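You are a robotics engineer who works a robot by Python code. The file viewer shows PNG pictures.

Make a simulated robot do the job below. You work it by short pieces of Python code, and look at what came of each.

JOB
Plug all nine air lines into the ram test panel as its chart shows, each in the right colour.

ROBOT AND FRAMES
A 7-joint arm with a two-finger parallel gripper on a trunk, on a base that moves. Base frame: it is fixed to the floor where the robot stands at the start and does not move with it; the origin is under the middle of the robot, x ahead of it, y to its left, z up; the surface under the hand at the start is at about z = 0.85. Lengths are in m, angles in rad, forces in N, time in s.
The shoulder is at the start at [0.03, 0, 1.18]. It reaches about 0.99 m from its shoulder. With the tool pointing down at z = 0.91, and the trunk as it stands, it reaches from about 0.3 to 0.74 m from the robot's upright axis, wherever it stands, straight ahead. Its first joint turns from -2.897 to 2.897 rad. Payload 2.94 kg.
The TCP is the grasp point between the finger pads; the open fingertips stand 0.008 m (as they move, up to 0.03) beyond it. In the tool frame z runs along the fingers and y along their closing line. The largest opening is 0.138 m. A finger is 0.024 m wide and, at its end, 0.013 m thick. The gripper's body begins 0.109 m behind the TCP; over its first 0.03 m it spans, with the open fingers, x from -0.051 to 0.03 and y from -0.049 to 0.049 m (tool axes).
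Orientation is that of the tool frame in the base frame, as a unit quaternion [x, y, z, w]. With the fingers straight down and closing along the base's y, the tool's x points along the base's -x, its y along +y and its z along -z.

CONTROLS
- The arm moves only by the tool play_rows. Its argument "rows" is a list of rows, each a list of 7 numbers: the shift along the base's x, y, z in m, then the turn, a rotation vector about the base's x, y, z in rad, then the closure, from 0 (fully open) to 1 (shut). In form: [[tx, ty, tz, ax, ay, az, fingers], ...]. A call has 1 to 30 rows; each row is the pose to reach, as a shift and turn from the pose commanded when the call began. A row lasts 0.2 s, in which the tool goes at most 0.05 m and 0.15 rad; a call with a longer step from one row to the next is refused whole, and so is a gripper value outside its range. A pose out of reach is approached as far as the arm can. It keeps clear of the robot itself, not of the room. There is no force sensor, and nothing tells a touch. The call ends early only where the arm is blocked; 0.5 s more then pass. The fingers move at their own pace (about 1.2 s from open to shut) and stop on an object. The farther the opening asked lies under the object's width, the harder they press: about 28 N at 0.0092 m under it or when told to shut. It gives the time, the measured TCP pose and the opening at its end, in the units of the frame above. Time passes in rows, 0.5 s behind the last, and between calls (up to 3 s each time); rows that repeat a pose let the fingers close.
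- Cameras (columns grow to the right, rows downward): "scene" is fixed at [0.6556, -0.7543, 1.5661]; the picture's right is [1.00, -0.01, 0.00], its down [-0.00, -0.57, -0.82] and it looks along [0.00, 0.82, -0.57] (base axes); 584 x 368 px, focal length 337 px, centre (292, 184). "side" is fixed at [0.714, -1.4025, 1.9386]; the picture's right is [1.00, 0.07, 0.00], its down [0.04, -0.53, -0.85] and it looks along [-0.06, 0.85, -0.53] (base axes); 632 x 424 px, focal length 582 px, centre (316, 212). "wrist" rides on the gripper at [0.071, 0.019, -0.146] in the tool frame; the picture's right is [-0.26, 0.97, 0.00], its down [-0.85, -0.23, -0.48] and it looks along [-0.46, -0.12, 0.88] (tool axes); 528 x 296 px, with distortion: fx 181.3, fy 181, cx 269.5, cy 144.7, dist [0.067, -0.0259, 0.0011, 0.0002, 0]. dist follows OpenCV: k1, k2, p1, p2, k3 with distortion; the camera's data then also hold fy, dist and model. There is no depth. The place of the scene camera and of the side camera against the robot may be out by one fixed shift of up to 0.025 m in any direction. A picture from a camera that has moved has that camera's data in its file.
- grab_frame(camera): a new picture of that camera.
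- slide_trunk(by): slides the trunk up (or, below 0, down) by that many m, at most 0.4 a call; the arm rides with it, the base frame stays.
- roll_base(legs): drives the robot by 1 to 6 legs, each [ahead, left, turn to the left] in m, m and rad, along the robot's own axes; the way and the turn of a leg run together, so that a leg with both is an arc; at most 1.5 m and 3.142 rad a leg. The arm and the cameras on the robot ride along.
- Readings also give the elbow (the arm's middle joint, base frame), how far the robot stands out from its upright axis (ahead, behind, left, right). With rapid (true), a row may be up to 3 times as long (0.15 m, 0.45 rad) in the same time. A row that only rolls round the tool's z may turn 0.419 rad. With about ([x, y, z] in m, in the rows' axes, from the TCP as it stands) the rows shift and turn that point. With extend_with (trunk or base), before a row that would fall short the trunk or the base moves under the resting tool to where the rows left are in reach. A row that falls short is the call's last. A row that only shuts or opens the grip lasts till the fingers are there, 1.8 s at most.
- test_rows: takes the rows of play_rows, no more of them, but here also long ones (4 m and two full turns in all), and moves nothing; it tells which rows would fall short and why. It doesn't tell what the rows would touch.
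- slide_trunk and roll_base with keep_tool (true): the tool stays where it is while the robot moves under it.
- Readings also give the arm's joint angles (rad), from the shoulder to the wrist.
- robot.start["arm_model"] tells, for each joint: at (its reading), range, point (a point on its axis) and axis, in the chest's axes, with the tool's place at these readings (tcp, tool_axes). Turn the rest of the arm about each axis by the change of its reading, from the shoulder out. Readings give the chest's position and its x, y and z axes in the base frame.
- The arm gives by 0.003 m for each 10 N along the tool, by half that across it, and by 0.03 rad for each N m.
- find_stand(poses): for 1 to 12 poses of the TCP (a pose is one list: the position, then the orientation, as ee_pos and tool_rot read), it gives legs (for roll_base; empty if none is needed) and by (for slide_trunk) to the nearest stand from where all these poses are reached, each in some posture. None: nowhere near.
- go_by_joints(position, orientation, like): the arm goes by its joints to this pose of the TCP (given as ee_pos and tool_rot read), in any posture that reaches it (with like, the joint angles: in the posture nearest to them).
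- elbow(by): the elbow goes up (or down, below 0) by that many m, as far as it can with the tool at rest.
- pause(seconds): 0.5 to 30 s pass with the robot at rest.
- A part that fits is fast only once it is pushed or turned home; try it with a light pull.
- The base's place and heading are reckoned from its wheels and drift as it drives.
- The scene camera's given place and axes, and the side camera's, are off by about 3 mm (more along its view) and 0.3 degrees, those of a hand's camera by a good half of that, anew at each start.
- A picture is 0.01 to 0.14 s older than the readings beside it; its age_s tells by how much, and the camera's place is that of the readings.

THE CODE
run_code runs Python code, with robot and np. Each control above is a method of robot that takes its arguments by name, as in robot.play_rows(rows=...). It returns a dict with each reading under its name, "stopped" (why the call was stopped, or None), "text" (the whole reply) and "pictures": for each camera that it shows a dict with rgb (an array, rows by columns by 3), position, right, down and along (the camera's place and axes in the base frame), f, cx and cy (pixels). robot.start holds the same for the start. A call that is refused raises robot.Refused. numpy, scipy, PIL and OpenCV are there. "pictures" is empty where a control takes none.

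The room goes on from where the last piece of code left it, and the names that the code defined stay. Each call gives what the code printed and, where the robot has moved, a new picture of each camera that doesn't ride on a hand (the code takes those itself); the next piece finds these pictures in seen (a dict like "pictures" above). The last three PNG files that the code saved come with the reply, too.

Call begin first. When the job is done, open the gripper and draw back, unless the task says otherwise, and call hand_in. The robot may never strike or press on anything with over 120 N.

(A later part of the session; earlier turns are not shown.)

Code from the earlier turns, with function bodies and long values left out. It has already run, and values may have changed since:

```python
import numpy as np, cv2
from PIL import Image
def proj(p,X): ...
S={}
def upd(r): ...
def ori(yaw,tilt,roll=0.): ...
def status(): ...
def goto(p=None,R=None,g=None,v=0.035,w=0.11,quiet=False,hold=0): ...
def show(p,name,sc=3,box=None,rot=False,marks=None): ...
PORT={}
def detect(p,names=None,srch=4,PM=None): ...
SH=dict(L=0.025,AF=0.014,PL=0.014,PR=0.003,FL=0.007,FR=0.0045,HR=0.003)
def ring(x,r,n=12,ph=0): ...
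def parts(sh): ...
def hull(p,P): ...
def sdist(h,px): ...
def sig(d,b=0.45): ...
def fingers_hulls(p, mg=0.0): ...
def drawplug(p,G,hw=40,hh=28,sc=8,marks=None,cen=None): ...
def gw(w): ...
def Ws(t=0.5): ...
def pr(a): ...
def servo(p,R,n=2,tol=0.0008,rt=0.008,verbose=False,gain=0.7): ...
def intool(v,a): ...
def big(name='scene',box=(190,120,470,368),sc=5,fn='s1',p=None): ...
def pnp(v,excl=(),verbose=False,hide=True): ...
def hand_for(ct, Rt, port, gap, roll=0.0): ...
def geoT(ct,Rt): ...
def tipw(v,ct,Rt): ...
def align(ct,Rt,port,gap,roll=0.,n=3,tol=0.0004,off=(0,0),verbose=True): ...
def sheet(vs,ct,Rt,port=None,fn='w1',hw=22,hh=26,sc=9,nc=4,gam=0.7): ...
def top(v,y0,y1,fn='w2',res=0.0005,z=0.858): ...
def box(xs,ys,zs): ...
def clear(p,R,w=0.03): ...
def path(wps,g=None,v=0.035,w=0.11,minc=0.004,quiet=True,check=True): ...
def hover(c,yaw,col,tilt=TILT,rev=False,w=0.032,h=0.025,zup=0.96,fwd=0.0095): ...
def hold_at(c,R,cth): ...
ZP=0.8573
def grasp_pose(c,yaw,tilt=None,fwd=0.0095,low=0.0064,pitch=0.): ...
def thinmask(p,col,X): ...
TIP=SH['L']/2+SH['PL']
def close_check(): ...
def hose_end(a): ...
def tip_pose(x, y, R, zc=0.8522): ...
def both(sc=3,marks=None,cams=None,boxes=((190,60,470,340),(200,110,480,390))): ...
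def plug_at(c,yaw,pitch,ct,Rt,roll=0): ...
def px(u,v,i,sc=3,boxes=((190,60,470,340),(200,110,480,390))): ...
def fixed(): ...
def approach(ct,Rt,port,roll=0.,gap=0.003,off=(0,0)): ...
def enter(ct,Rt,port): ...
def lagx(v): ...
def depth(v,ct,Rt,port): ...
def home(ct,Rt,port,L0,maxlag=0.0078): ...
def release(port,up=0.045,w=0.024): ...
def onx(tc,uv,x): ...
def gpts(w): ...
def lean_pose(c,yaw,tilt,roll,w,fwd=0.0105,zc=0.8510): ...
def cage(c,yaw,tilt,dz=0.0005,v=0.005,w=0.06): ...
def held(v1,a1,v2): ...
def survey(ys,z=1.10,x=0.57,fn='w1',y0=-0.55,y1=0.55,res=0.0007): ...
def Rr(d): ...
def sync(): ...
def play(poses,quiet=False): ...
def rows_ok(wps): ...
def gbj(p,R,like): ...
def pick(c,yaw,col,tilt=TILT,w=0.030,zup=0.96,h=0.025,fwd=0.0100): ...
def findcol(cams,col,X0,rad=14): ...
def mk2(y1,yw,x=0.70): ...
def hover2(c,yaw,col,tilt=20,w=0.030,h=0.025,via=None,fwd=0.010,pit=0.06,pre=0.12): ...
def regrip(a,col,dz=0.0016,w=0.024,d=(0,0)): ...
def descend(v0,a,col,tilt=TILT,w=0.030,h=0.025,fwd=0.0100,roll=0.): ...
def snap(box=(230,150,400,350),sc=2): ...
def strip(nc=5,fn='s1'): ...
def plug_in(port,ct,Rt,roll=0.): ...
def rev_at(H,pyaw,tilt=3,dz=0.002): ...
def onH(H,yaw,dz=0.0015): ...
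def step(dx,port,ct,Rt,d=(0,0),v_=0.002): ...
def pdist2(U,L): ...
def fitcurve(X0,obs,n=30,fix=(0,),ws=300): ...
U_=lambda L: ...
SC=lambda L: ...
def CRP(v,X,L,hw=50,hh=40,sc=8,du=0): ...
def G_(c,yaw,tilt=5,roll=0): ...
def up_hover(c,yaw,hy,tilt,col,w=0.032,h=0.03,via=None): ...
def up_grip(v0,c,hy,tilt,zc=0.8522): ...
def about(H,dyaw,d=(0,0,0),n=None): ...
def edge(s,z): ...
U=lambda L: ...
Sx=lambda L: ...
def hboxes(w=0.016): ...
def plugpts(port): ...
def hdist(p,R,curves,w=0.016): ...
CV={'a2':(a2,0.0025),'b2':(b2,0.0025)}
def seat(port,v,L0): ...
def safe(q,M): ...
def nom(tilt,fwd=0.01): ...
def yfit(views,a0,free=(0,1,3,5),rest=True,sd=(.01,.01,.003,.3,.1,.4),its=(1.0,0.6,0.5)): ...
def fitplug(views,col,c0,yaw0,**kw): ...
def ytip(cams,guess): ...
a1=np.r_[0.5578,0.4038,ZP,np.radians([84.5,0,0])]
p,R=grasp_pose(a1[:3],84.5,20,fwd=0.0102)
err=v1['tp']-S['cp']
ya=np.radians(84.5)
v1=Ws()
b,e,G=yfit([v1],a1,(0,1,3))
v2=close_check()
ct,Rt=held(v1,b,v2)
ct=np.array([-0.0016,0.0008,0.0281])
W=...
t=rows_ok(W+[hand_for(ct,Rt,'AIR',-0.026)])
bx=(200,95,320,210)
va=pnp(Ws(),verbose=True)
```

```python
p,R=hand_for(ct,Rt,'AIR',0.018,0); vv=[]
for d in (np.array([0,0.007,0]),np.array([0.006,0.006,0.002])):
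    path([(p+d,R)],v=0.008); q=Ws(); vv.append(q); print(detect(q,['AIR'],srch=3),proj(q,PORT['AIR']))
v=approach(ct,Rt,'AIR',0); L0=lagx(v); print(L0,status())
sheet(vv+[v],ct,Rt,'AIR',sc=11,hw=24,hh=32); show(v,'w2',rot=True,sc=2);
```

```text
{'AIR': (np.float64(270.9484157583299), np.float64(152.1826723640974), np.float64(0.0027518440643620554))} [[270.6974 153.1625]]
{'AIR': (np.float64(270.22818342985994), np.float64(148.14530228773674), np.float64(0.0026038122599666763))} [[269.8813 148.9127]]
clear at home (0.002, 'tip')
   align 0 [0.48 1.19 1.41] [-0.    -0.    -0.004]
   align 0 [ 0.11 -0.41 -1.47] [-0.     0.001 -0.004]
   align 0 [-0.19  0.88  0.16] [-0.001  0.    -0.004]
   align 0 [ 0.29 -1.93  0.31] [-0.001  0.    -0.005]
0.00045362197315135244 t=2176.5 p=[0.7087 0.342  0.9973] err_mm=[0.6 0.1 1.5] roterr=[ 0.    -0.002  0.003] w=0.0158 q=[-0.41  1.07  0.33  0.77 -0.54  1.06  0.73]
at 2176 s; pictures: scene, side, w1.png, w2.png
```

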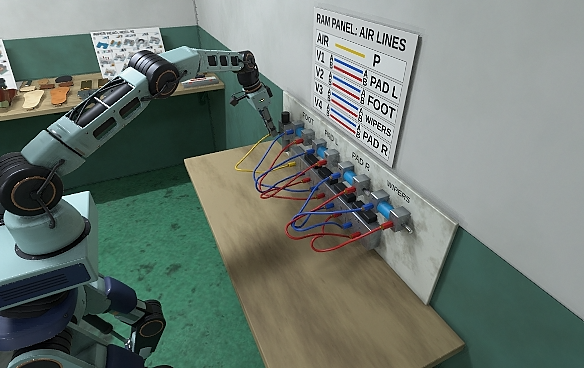

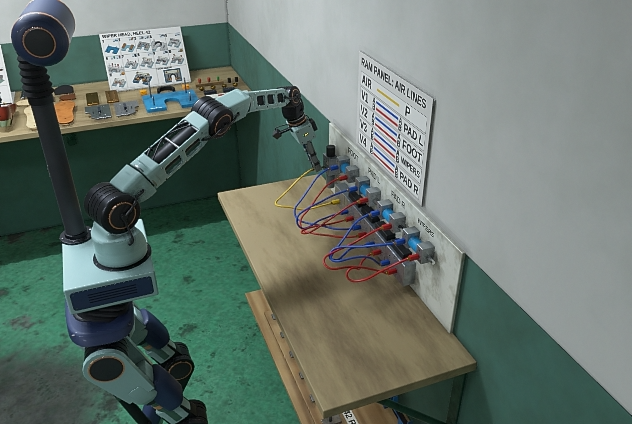

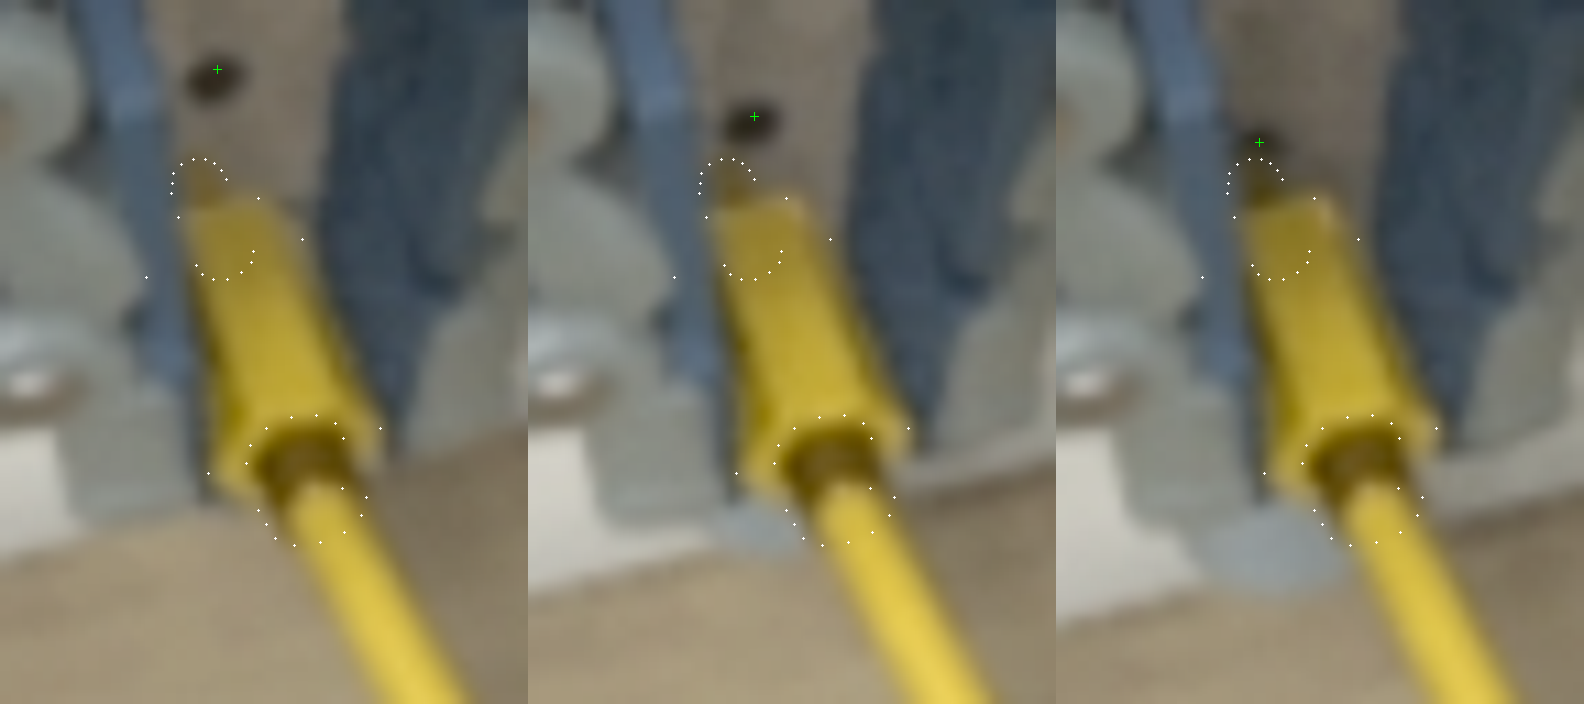

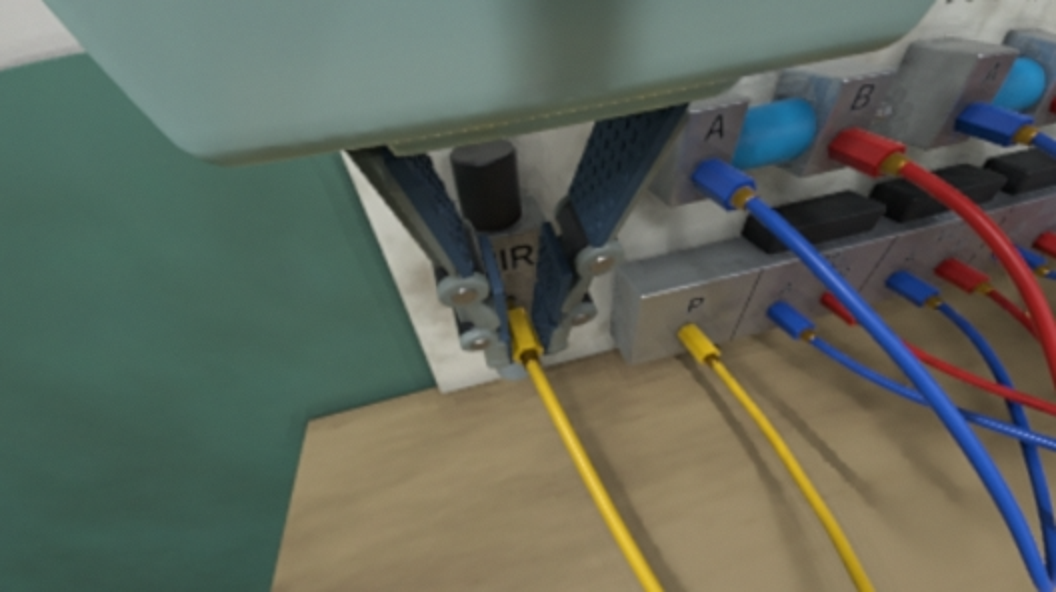

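```python
q0=step(0.0,'AIR',ct,Rt,d=(-0.0013,-0.0005)); L0=0.0003
vv=[v,q0,step(0.004,'AIR',ct,Rt),step(0.003,'AIR',ct,Rt),step(0.002,'AIR',ct,Rt)]
sheet(vv,ct,Rt,'AIR',sc=9,nc=5);
```

```text
step 0 tip-port [-2.7  0.1 -0.8] lag [ 1.  -0.4  1.7] rot [ 0.001 -0.001  0.004] w 0.0158
   step 0 tip-port [-0.4  0.3 -0.9] lag [-0.7 -0.2  1.5] rot [-0.    -0.001  0.004] w 0.0158
   step 0 tip-port [ 2.8 -0.5 -1.6] lag [-0.3 -1.1  1. ] rot [0.001 0.005 0.007] w 0.0158
   step 0 tip-port [ 3.9  0.  -2.2] lag [-1.3 -0.6  0.4] rot [0.002 0.005 0.007] w 0.0158
at 2182 s; pictures: scene, side, w1.png
```

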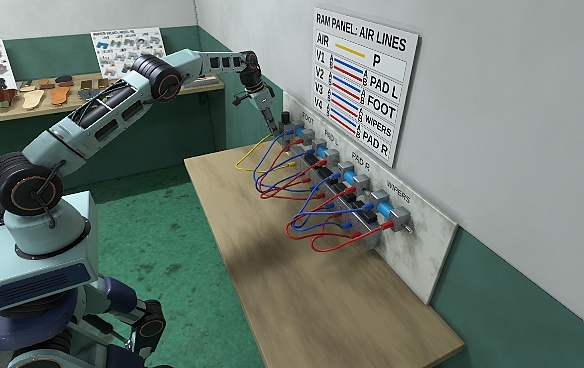

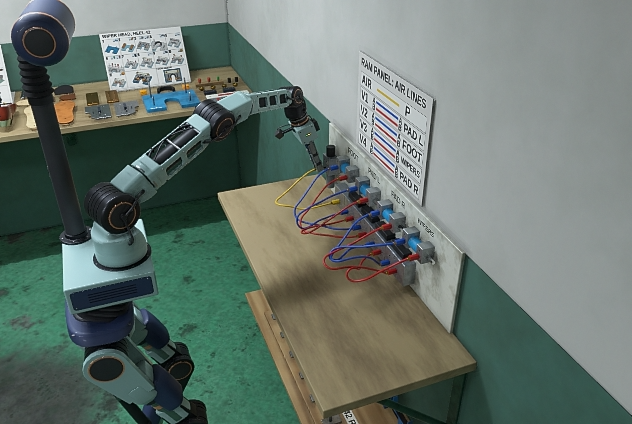

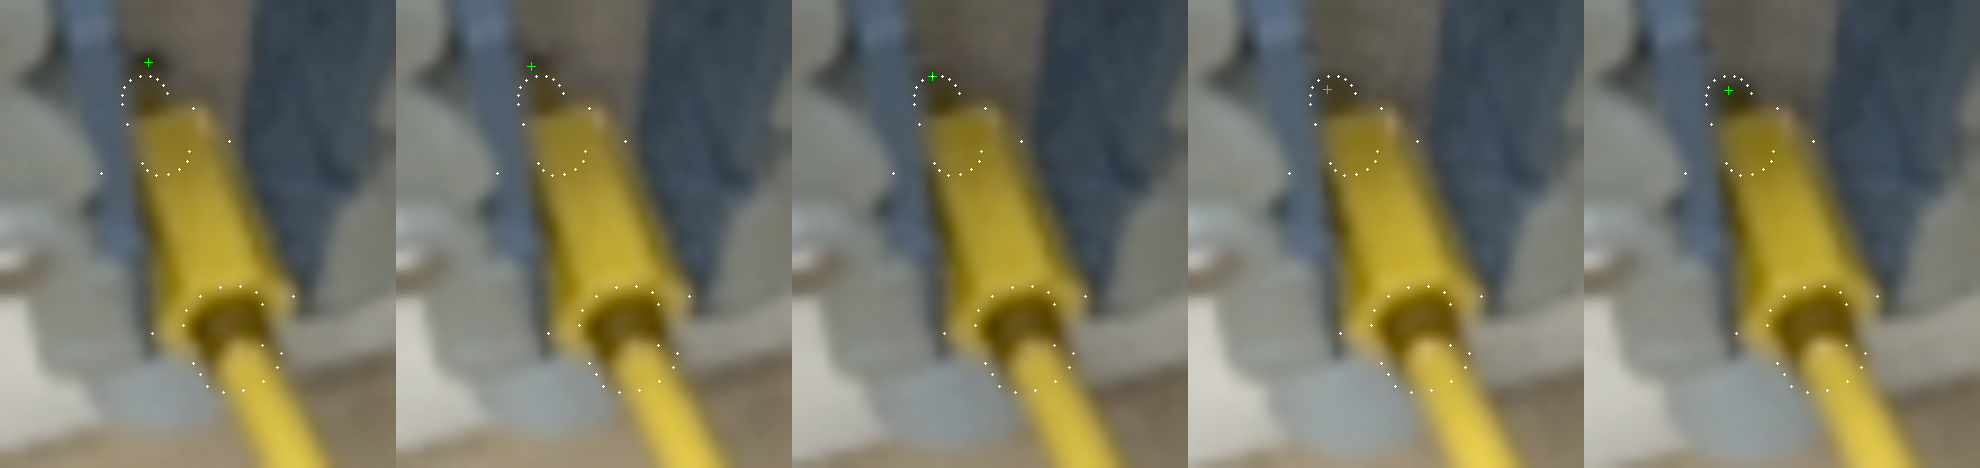

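```python
vv=[vv[-1],step(0.002,'AIR',ct,Rt,d=(0,-0.0005)),step(0.002,'AIR',ct,Rt)]
if depth(vv[-1],ct,Rt,'AIR')>0.0055:
    vs2,d1,d2=home(ct,Rt,'AIR',L0); vv+=vs2[-2:]
sheet(vv,ct,Rt,'AIR',sc=9,nc=5); show(vv[-1],'w2',rot=True,sc=2);
```

```text
step 0 tip-port [ 5.3 -0.6 -1.4] lag [-1.7 -1.2  1.8] rot [0.003 0.007 0.007] w 0.0158
   step 0 tip-port [ 7.7  0.7 -1.4] lag [-1.5  0.1  1.8] rot [0.002 0.005 0.005] w 0.0158
   step 0 tip-port [ 8.1  0.3 -1.3] lag [-3.5 -0.3  1.9] rot [-0.     0.006  0.006] w 0.0158
   step 0 tip-port [10.1 -0.  -1. ] lag [-3.8 -0.7  2.4] rot [0.003 0.012 0.006] w 0.0158
   step 0 tip-port [12.5  1.  -1.5] lag [-4.   0.4  1.9] rot [0.002 0.011 0.005] w 0.0158
   step 0 tip-port [14.4  0.4 -1.3] lag [-4.6 -0.2  2.1] rot [0.002 0.011 0.007] w 0.0158
   step 0 tip-port [13.8  0.4 -1.5] lag [-7.5 -0.2  2.1] rot [0.001 0.018 0.005] w 0.0158
   step 0 tip-port [14.   1.3 -2.3] lag [-9.6  0.7  1.5] rot [0.    0.024 0.005] w 0.0158
   step 0 tip-port [14.1  1.5 -1.7] lag [1.7 0.7 1.2] rot [ 0.006 -0.002  0.009] w 0.0158
depth pushed 14.0, pulled 14.1, pull lag 1.4
at 2193 s; pictures: scene, side, w1.png, w2.png
```

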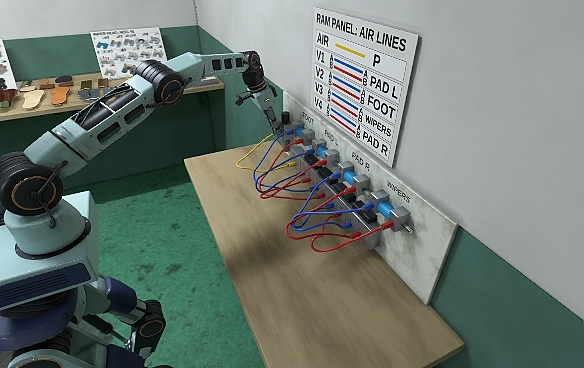

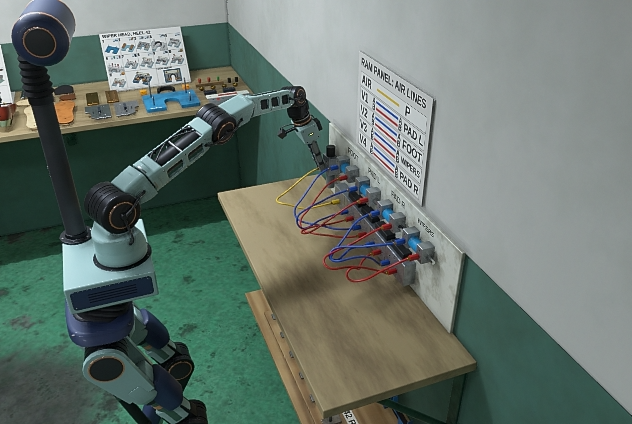

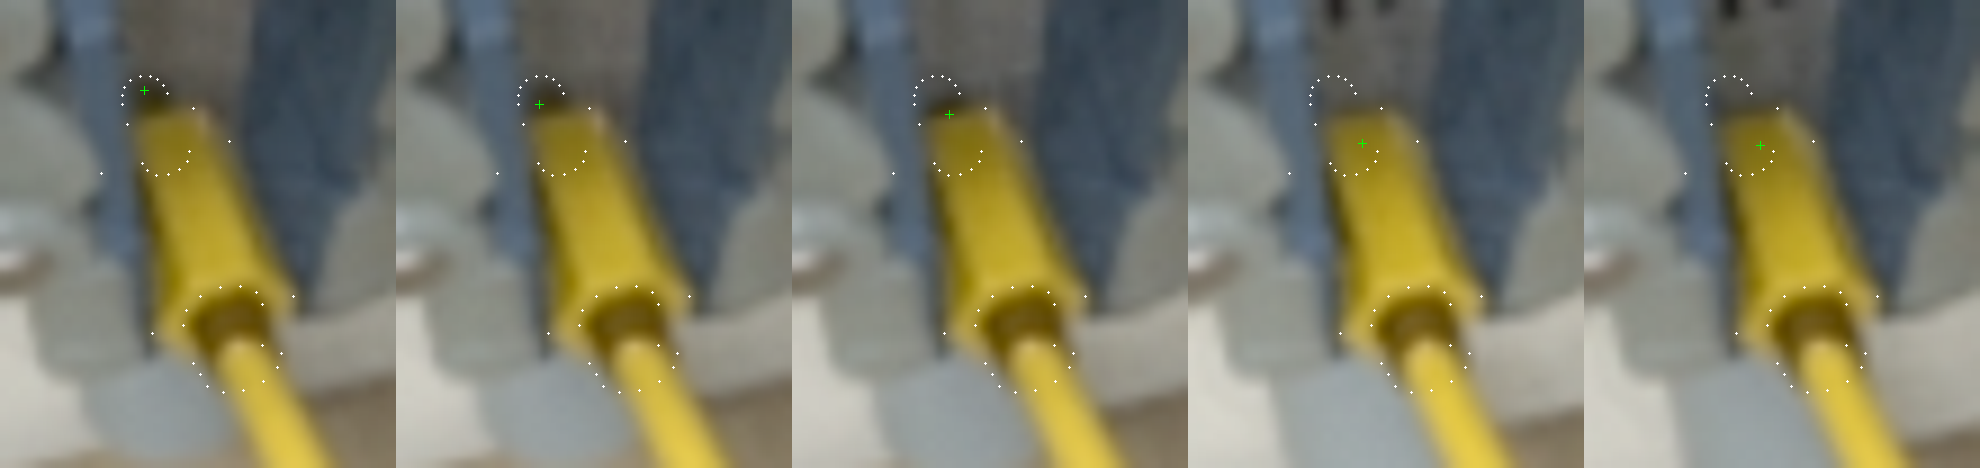

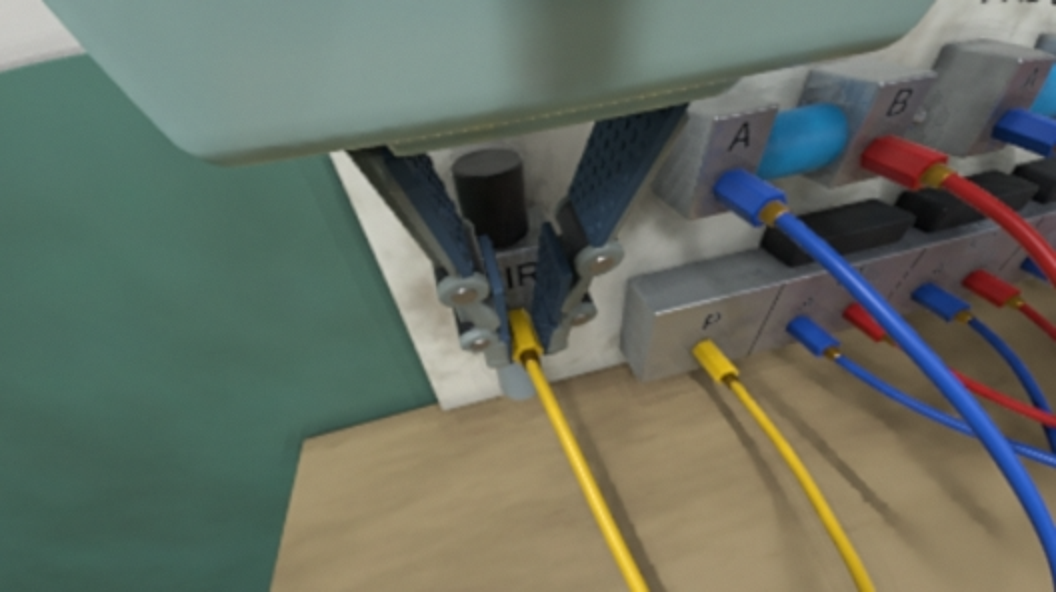

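```python
release('AIR',up=0.05)
path([([0.64,0.33,1.11],ori(0,15))],v=0.03); goto(g=0,quiet=True)
ys=[0.30,0.19,0.08,-0.03,-0.14,-0.25]
W=[([0.665,y,1.115],ori(0,12)) for y in ys]
t=rows_ok(W); print(t,[clear(np.array(p),R,0.138) for p,R in W[:2]]); assert 'every row' in t
IV=[]
for w_ in W:
    path([w_],v=0.04); IV.append(Ws())
Image.fromarray(np.vstack([np.hstack([show(q,None,rot=True,sc=2) for q in IV[i:i+2]]) for i in (0,2,4)])).save('w1.png'); print(status())
```

```text
every row is in reach [(0.0722, 'tip'), (0.0722, 'tip')]
t=2206.0 p=[ 0.6651 -0.2483  1.1167] err_mm=[0.1 1.7 1.7] roterr=[-0.001  0.     0.006] w=0.1381 q=[ 0.58  0.8   0.39  0.91 -0.22  1.27 -0.29]
at 2206 s; pictures: scene, side
```

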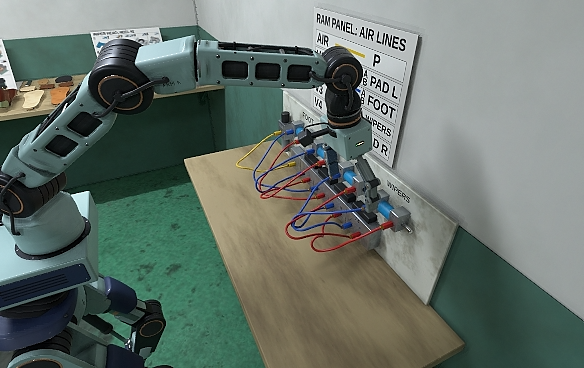

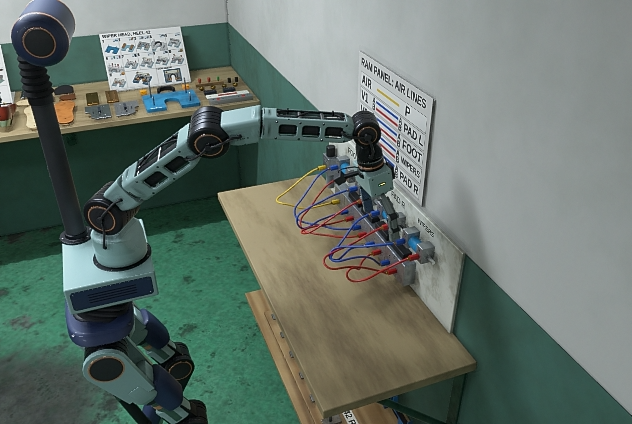

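```python
print(len(IV))
PP=parts(SH)
def seatedG(k,dep=0.0135): c=PORT[k]+[dep-TIP,0,0]; return {n:q+c for n,q in PP.items()}
def crop(q,k,hw=15,hh=15,sc=9):
    G=seatedG(k); u,w_=np.round(proj(q,G['body'].mean(0))[0]).astype(int); box=(u-hw,w_-hh,u+hw,w_+hh)
    q2=dict(q); q2['rgb']=(255*(q['rgb']/255.)**0.75).astype(np.uint8); a=show(q2,None,sc=sc,box=box).copy()
    h=(hull(q,G['body'])-box[:2]+.5)*sc-.5
    for z in h: cv2.circle(a,(int(round(z[0])),int(round(z[1]))),2,(255,255,255),-1)
    a=np.ascontiguousarray(a[::-1,::-1]); cv2.putText(a,k,(4,18),cv2.FONT_HERSHEY_SIMPLEX,0.6,(0,255,0),2); return a
order=['AIR','FA','FB','LA','LB','RA','RB','WA','WB','P','V1A','V1B','V2A','V2B','V3A','V3B','V4A','V4B']
cr=[crop(min(IV,key=lambda q:abs(q['position'][1]-0.02-PORT[k][1])),k) for k in order]
Image.fromarray(np.vstack([np.hstack(cr[i:i+6]) for i in (0,6,12)])).save('c1.png')
Image.fromarray(np.vstack([show(q,None,rot=True,sc=2) for q in IV[0:3:2]])).save('c2.png')
Image.fromarray(np.vstack([show(q,None,rot=True,sc=2) for q in IV[4:6]])).save('c3.png')
```

```text
6
at 2206 s; pictures: c1.png, c2.png, c3.png
```

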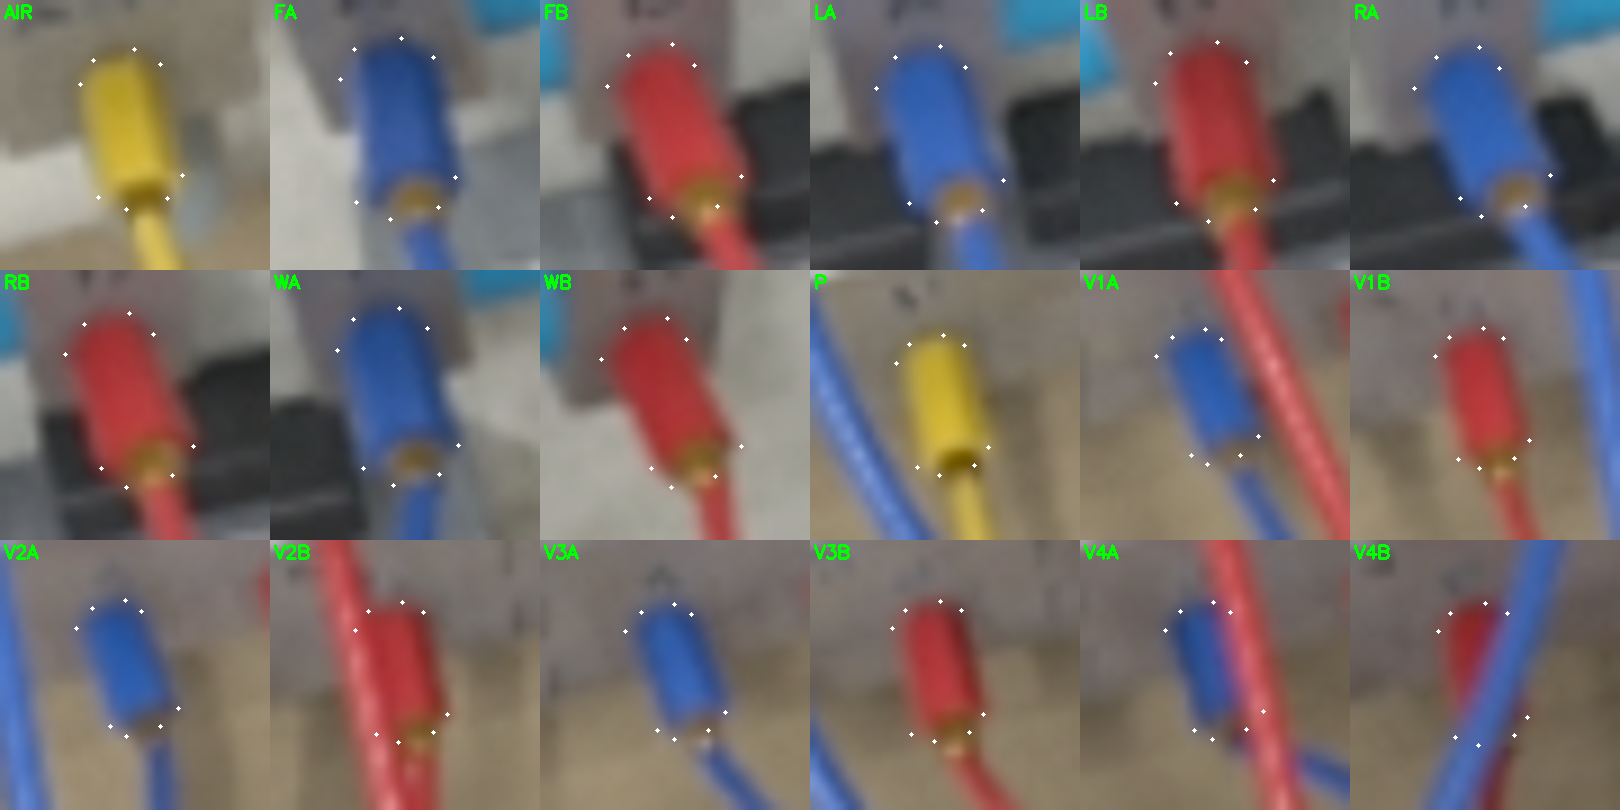

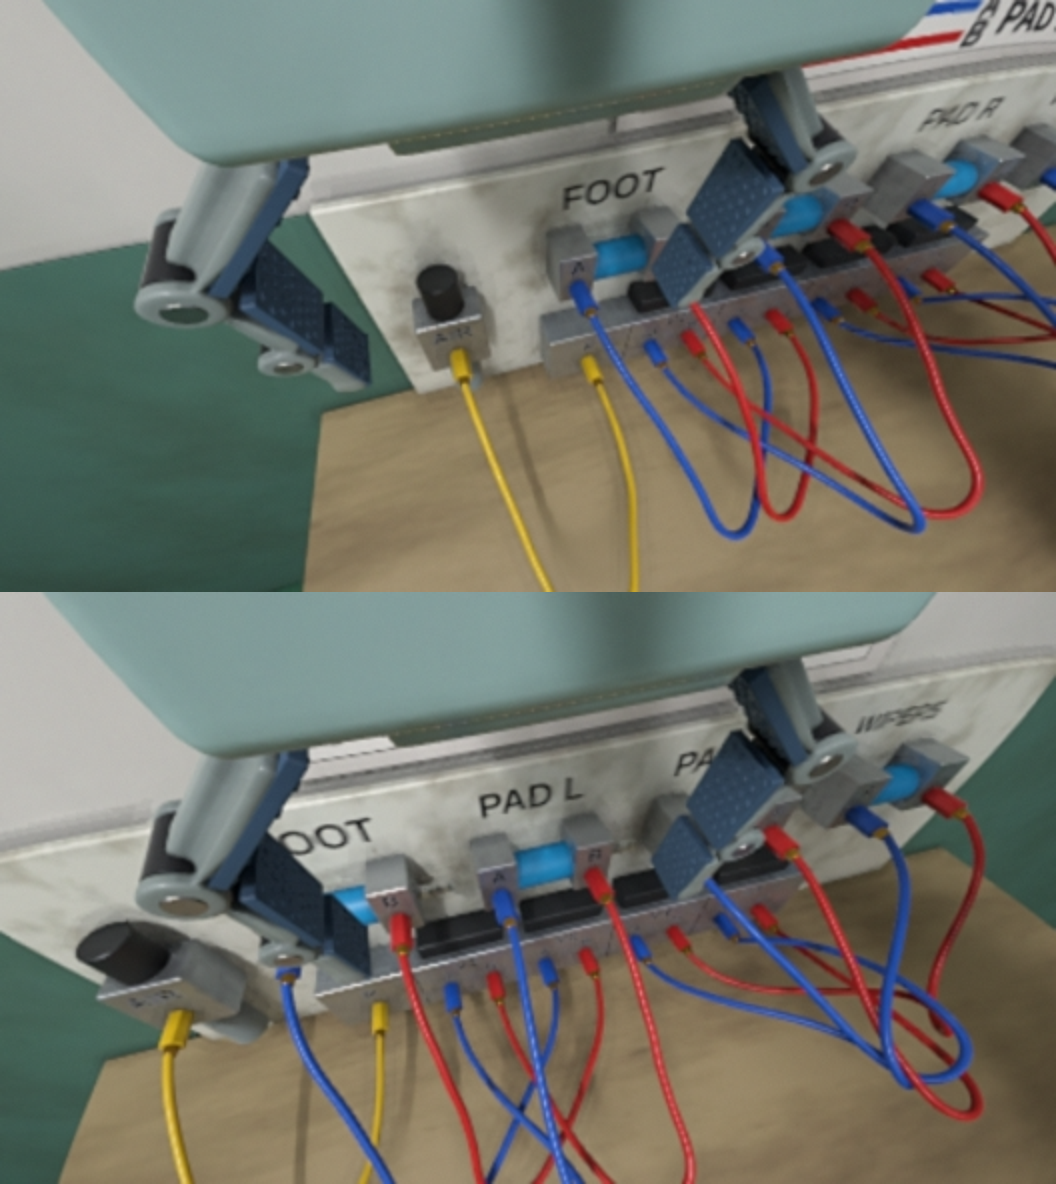

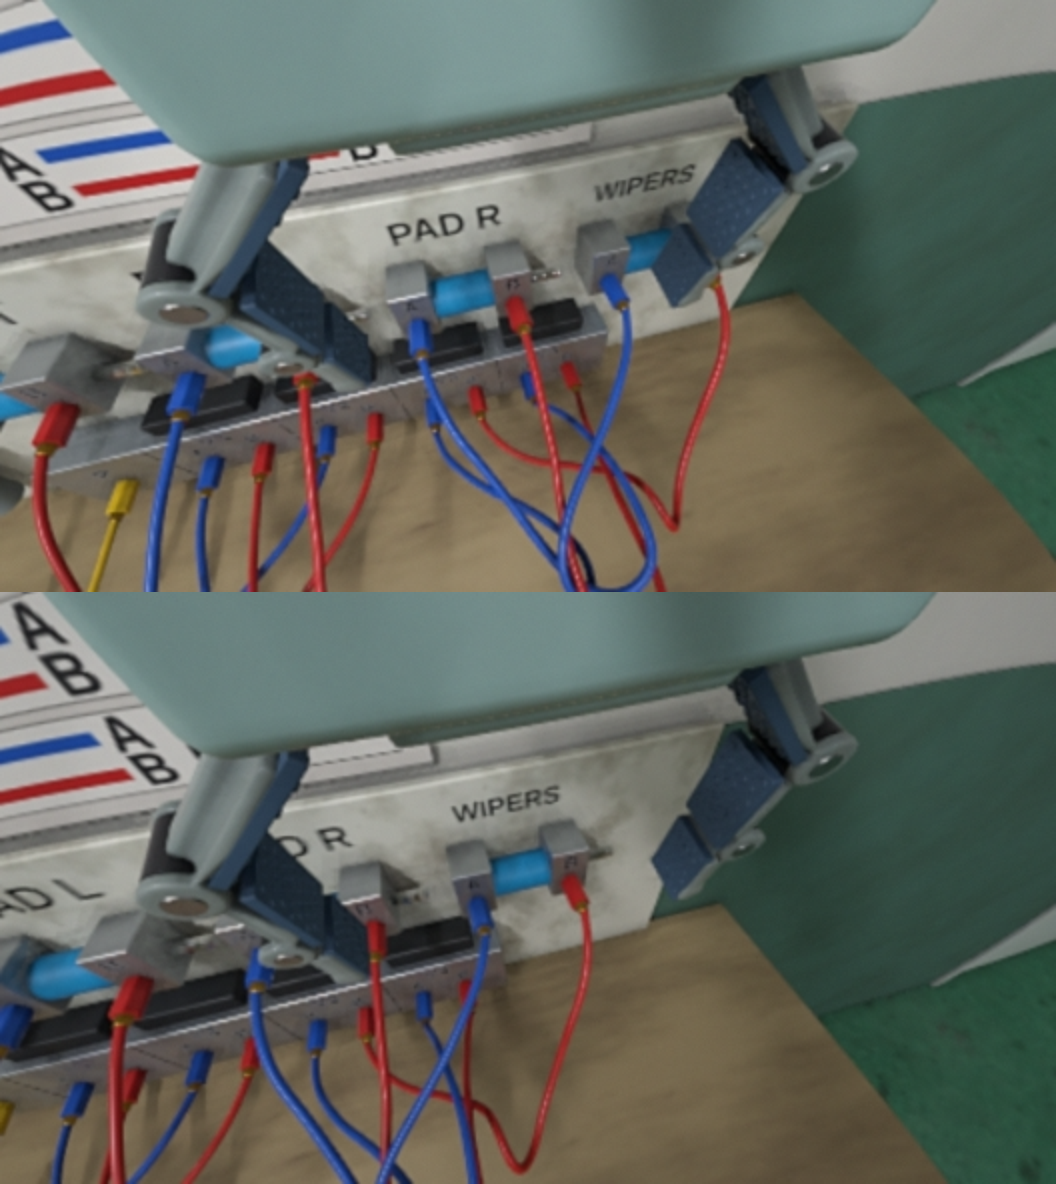

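```python
cr=[crop(IV[i],k) for k,ii in (('V2B',(1,2,4)),('V4A',(2,3,5)),('V4B',(2,3,4))) for i in ii]
Image.fromarray(np.vstack([np.hstack(cr[i:i+3]) for i in (0,3,6)])).save('c1.png')
W=[([0.58,-0.20,1.15],ori(0,10)),([0.50,-0.05,1.17],ori(0,15))]
t=rows_ok(W); print(t); assert 'every row' in t
path(W,v=0.04); vF=Ws(); show(vF,'c2',rot=True,sc=3)
W=[([0.42,0.0,1.20],ori(0,5))]; assert 'every row' in rows_ok(W); path(W,v=0.04); upd(robot.pause(seconds=5)); print(status())
cams=fixed(); Image.fromarray(show(cams[0],None,sc=5,box=(220,0,440,270))).save('c3.png')
```

```text
every row is in reach
t=2214.5 p=[0.4225 0.0002 1.2011] err_mm=[2.5 0.2 1.1] roterr=[-0.005 -0.002 -0.   ] w=0.1381 q=[ 0.57 -0.05  0.55  1.84  0.03  1.25 -0.03]
at 2214 s; pictures: scene, side, c1.png, c2.png, c3.png
```

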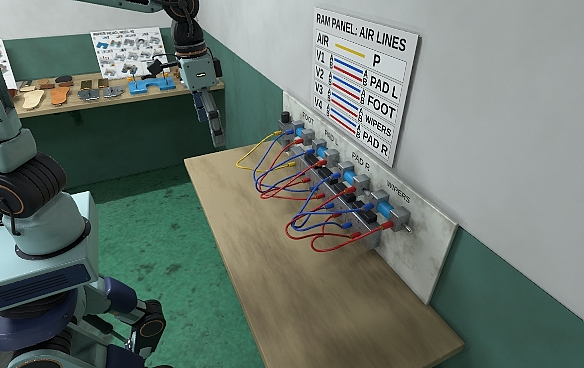

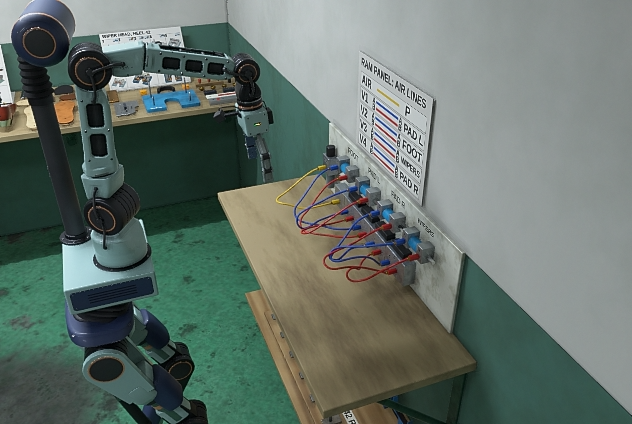

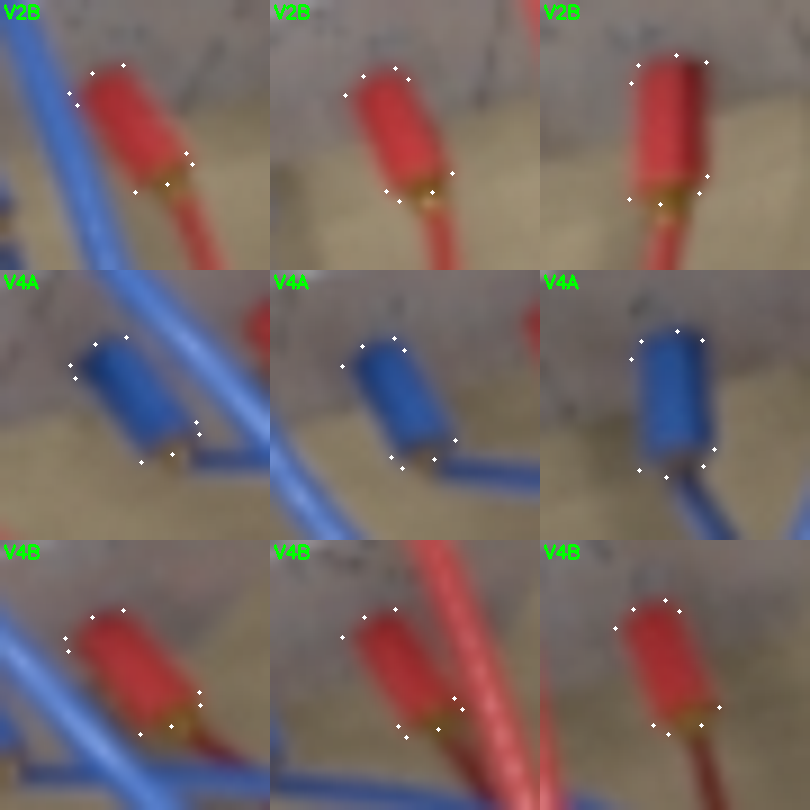

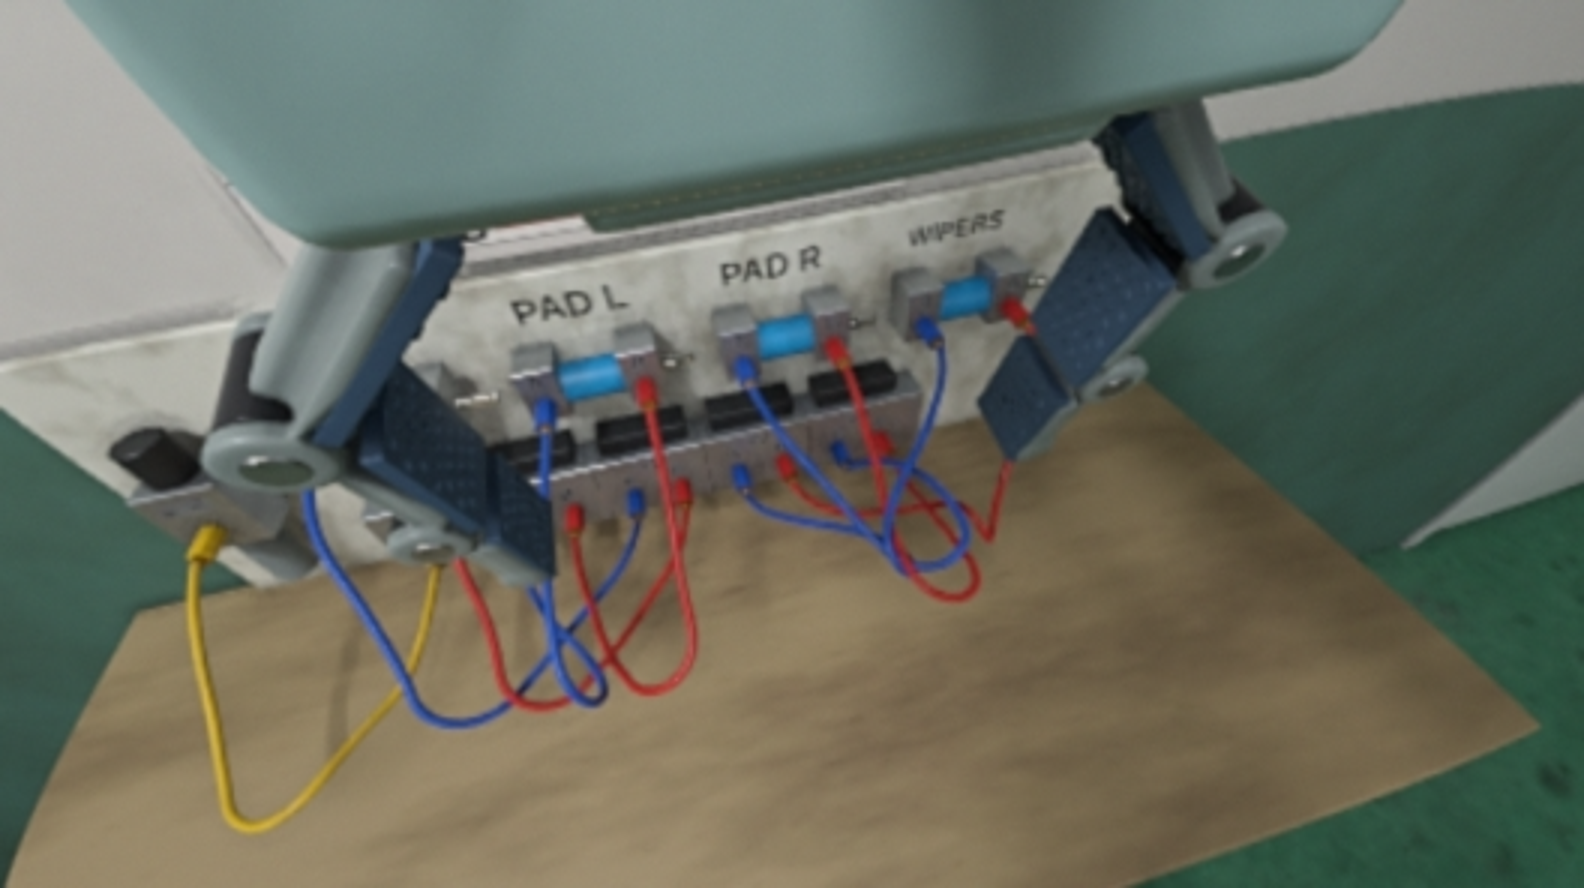

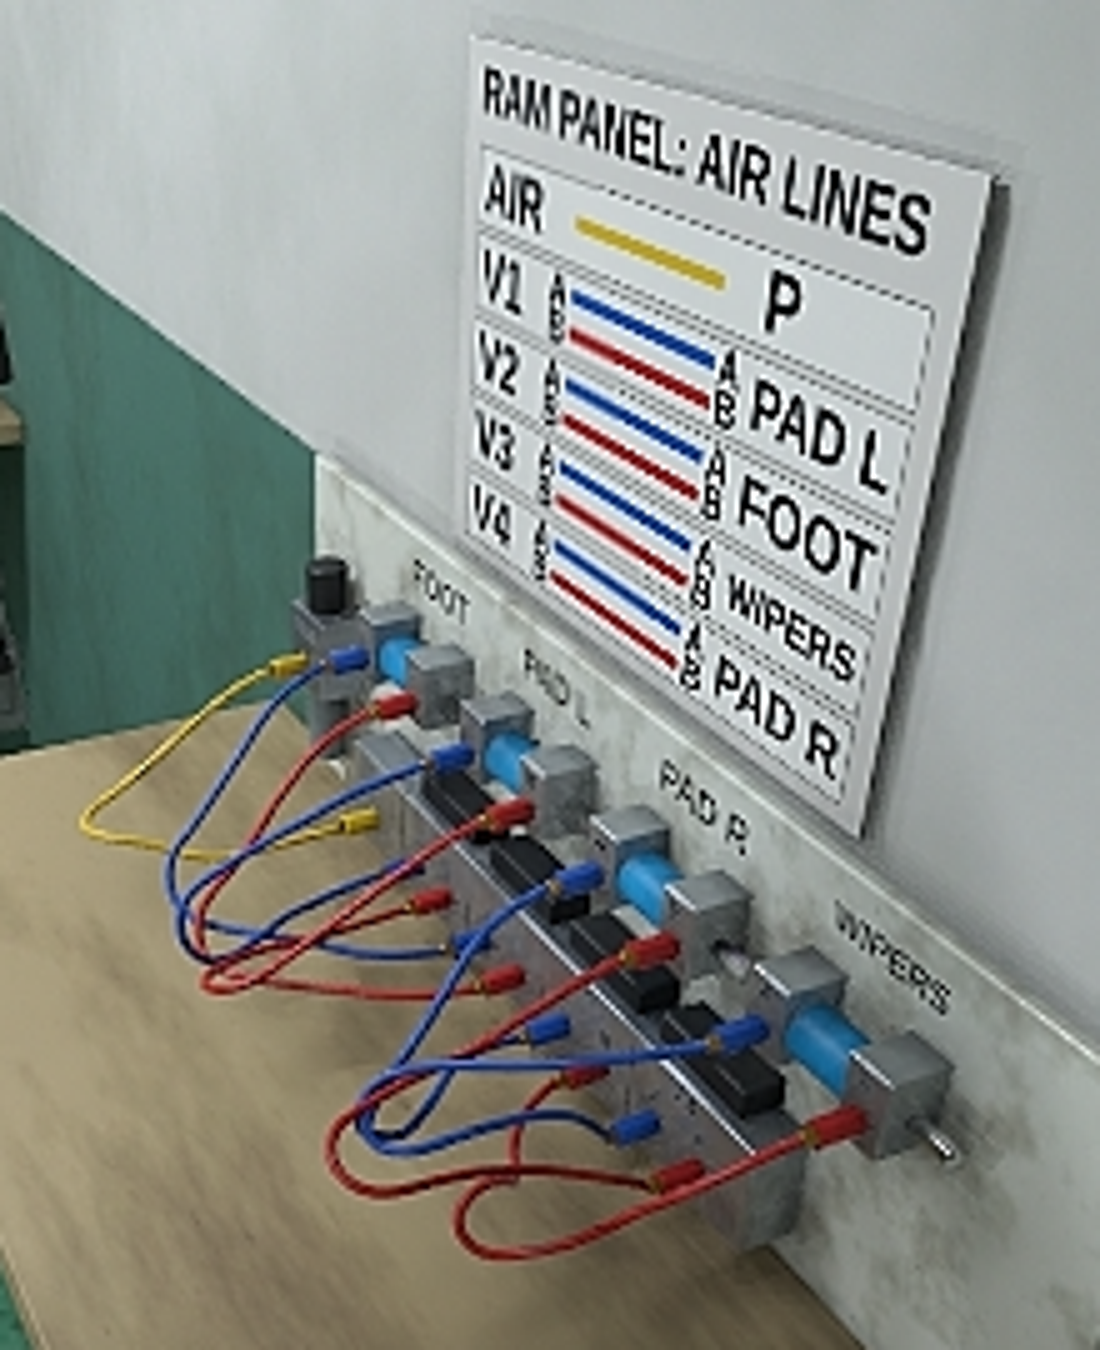

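Request:
hand_in()

```text
Handed in.
```

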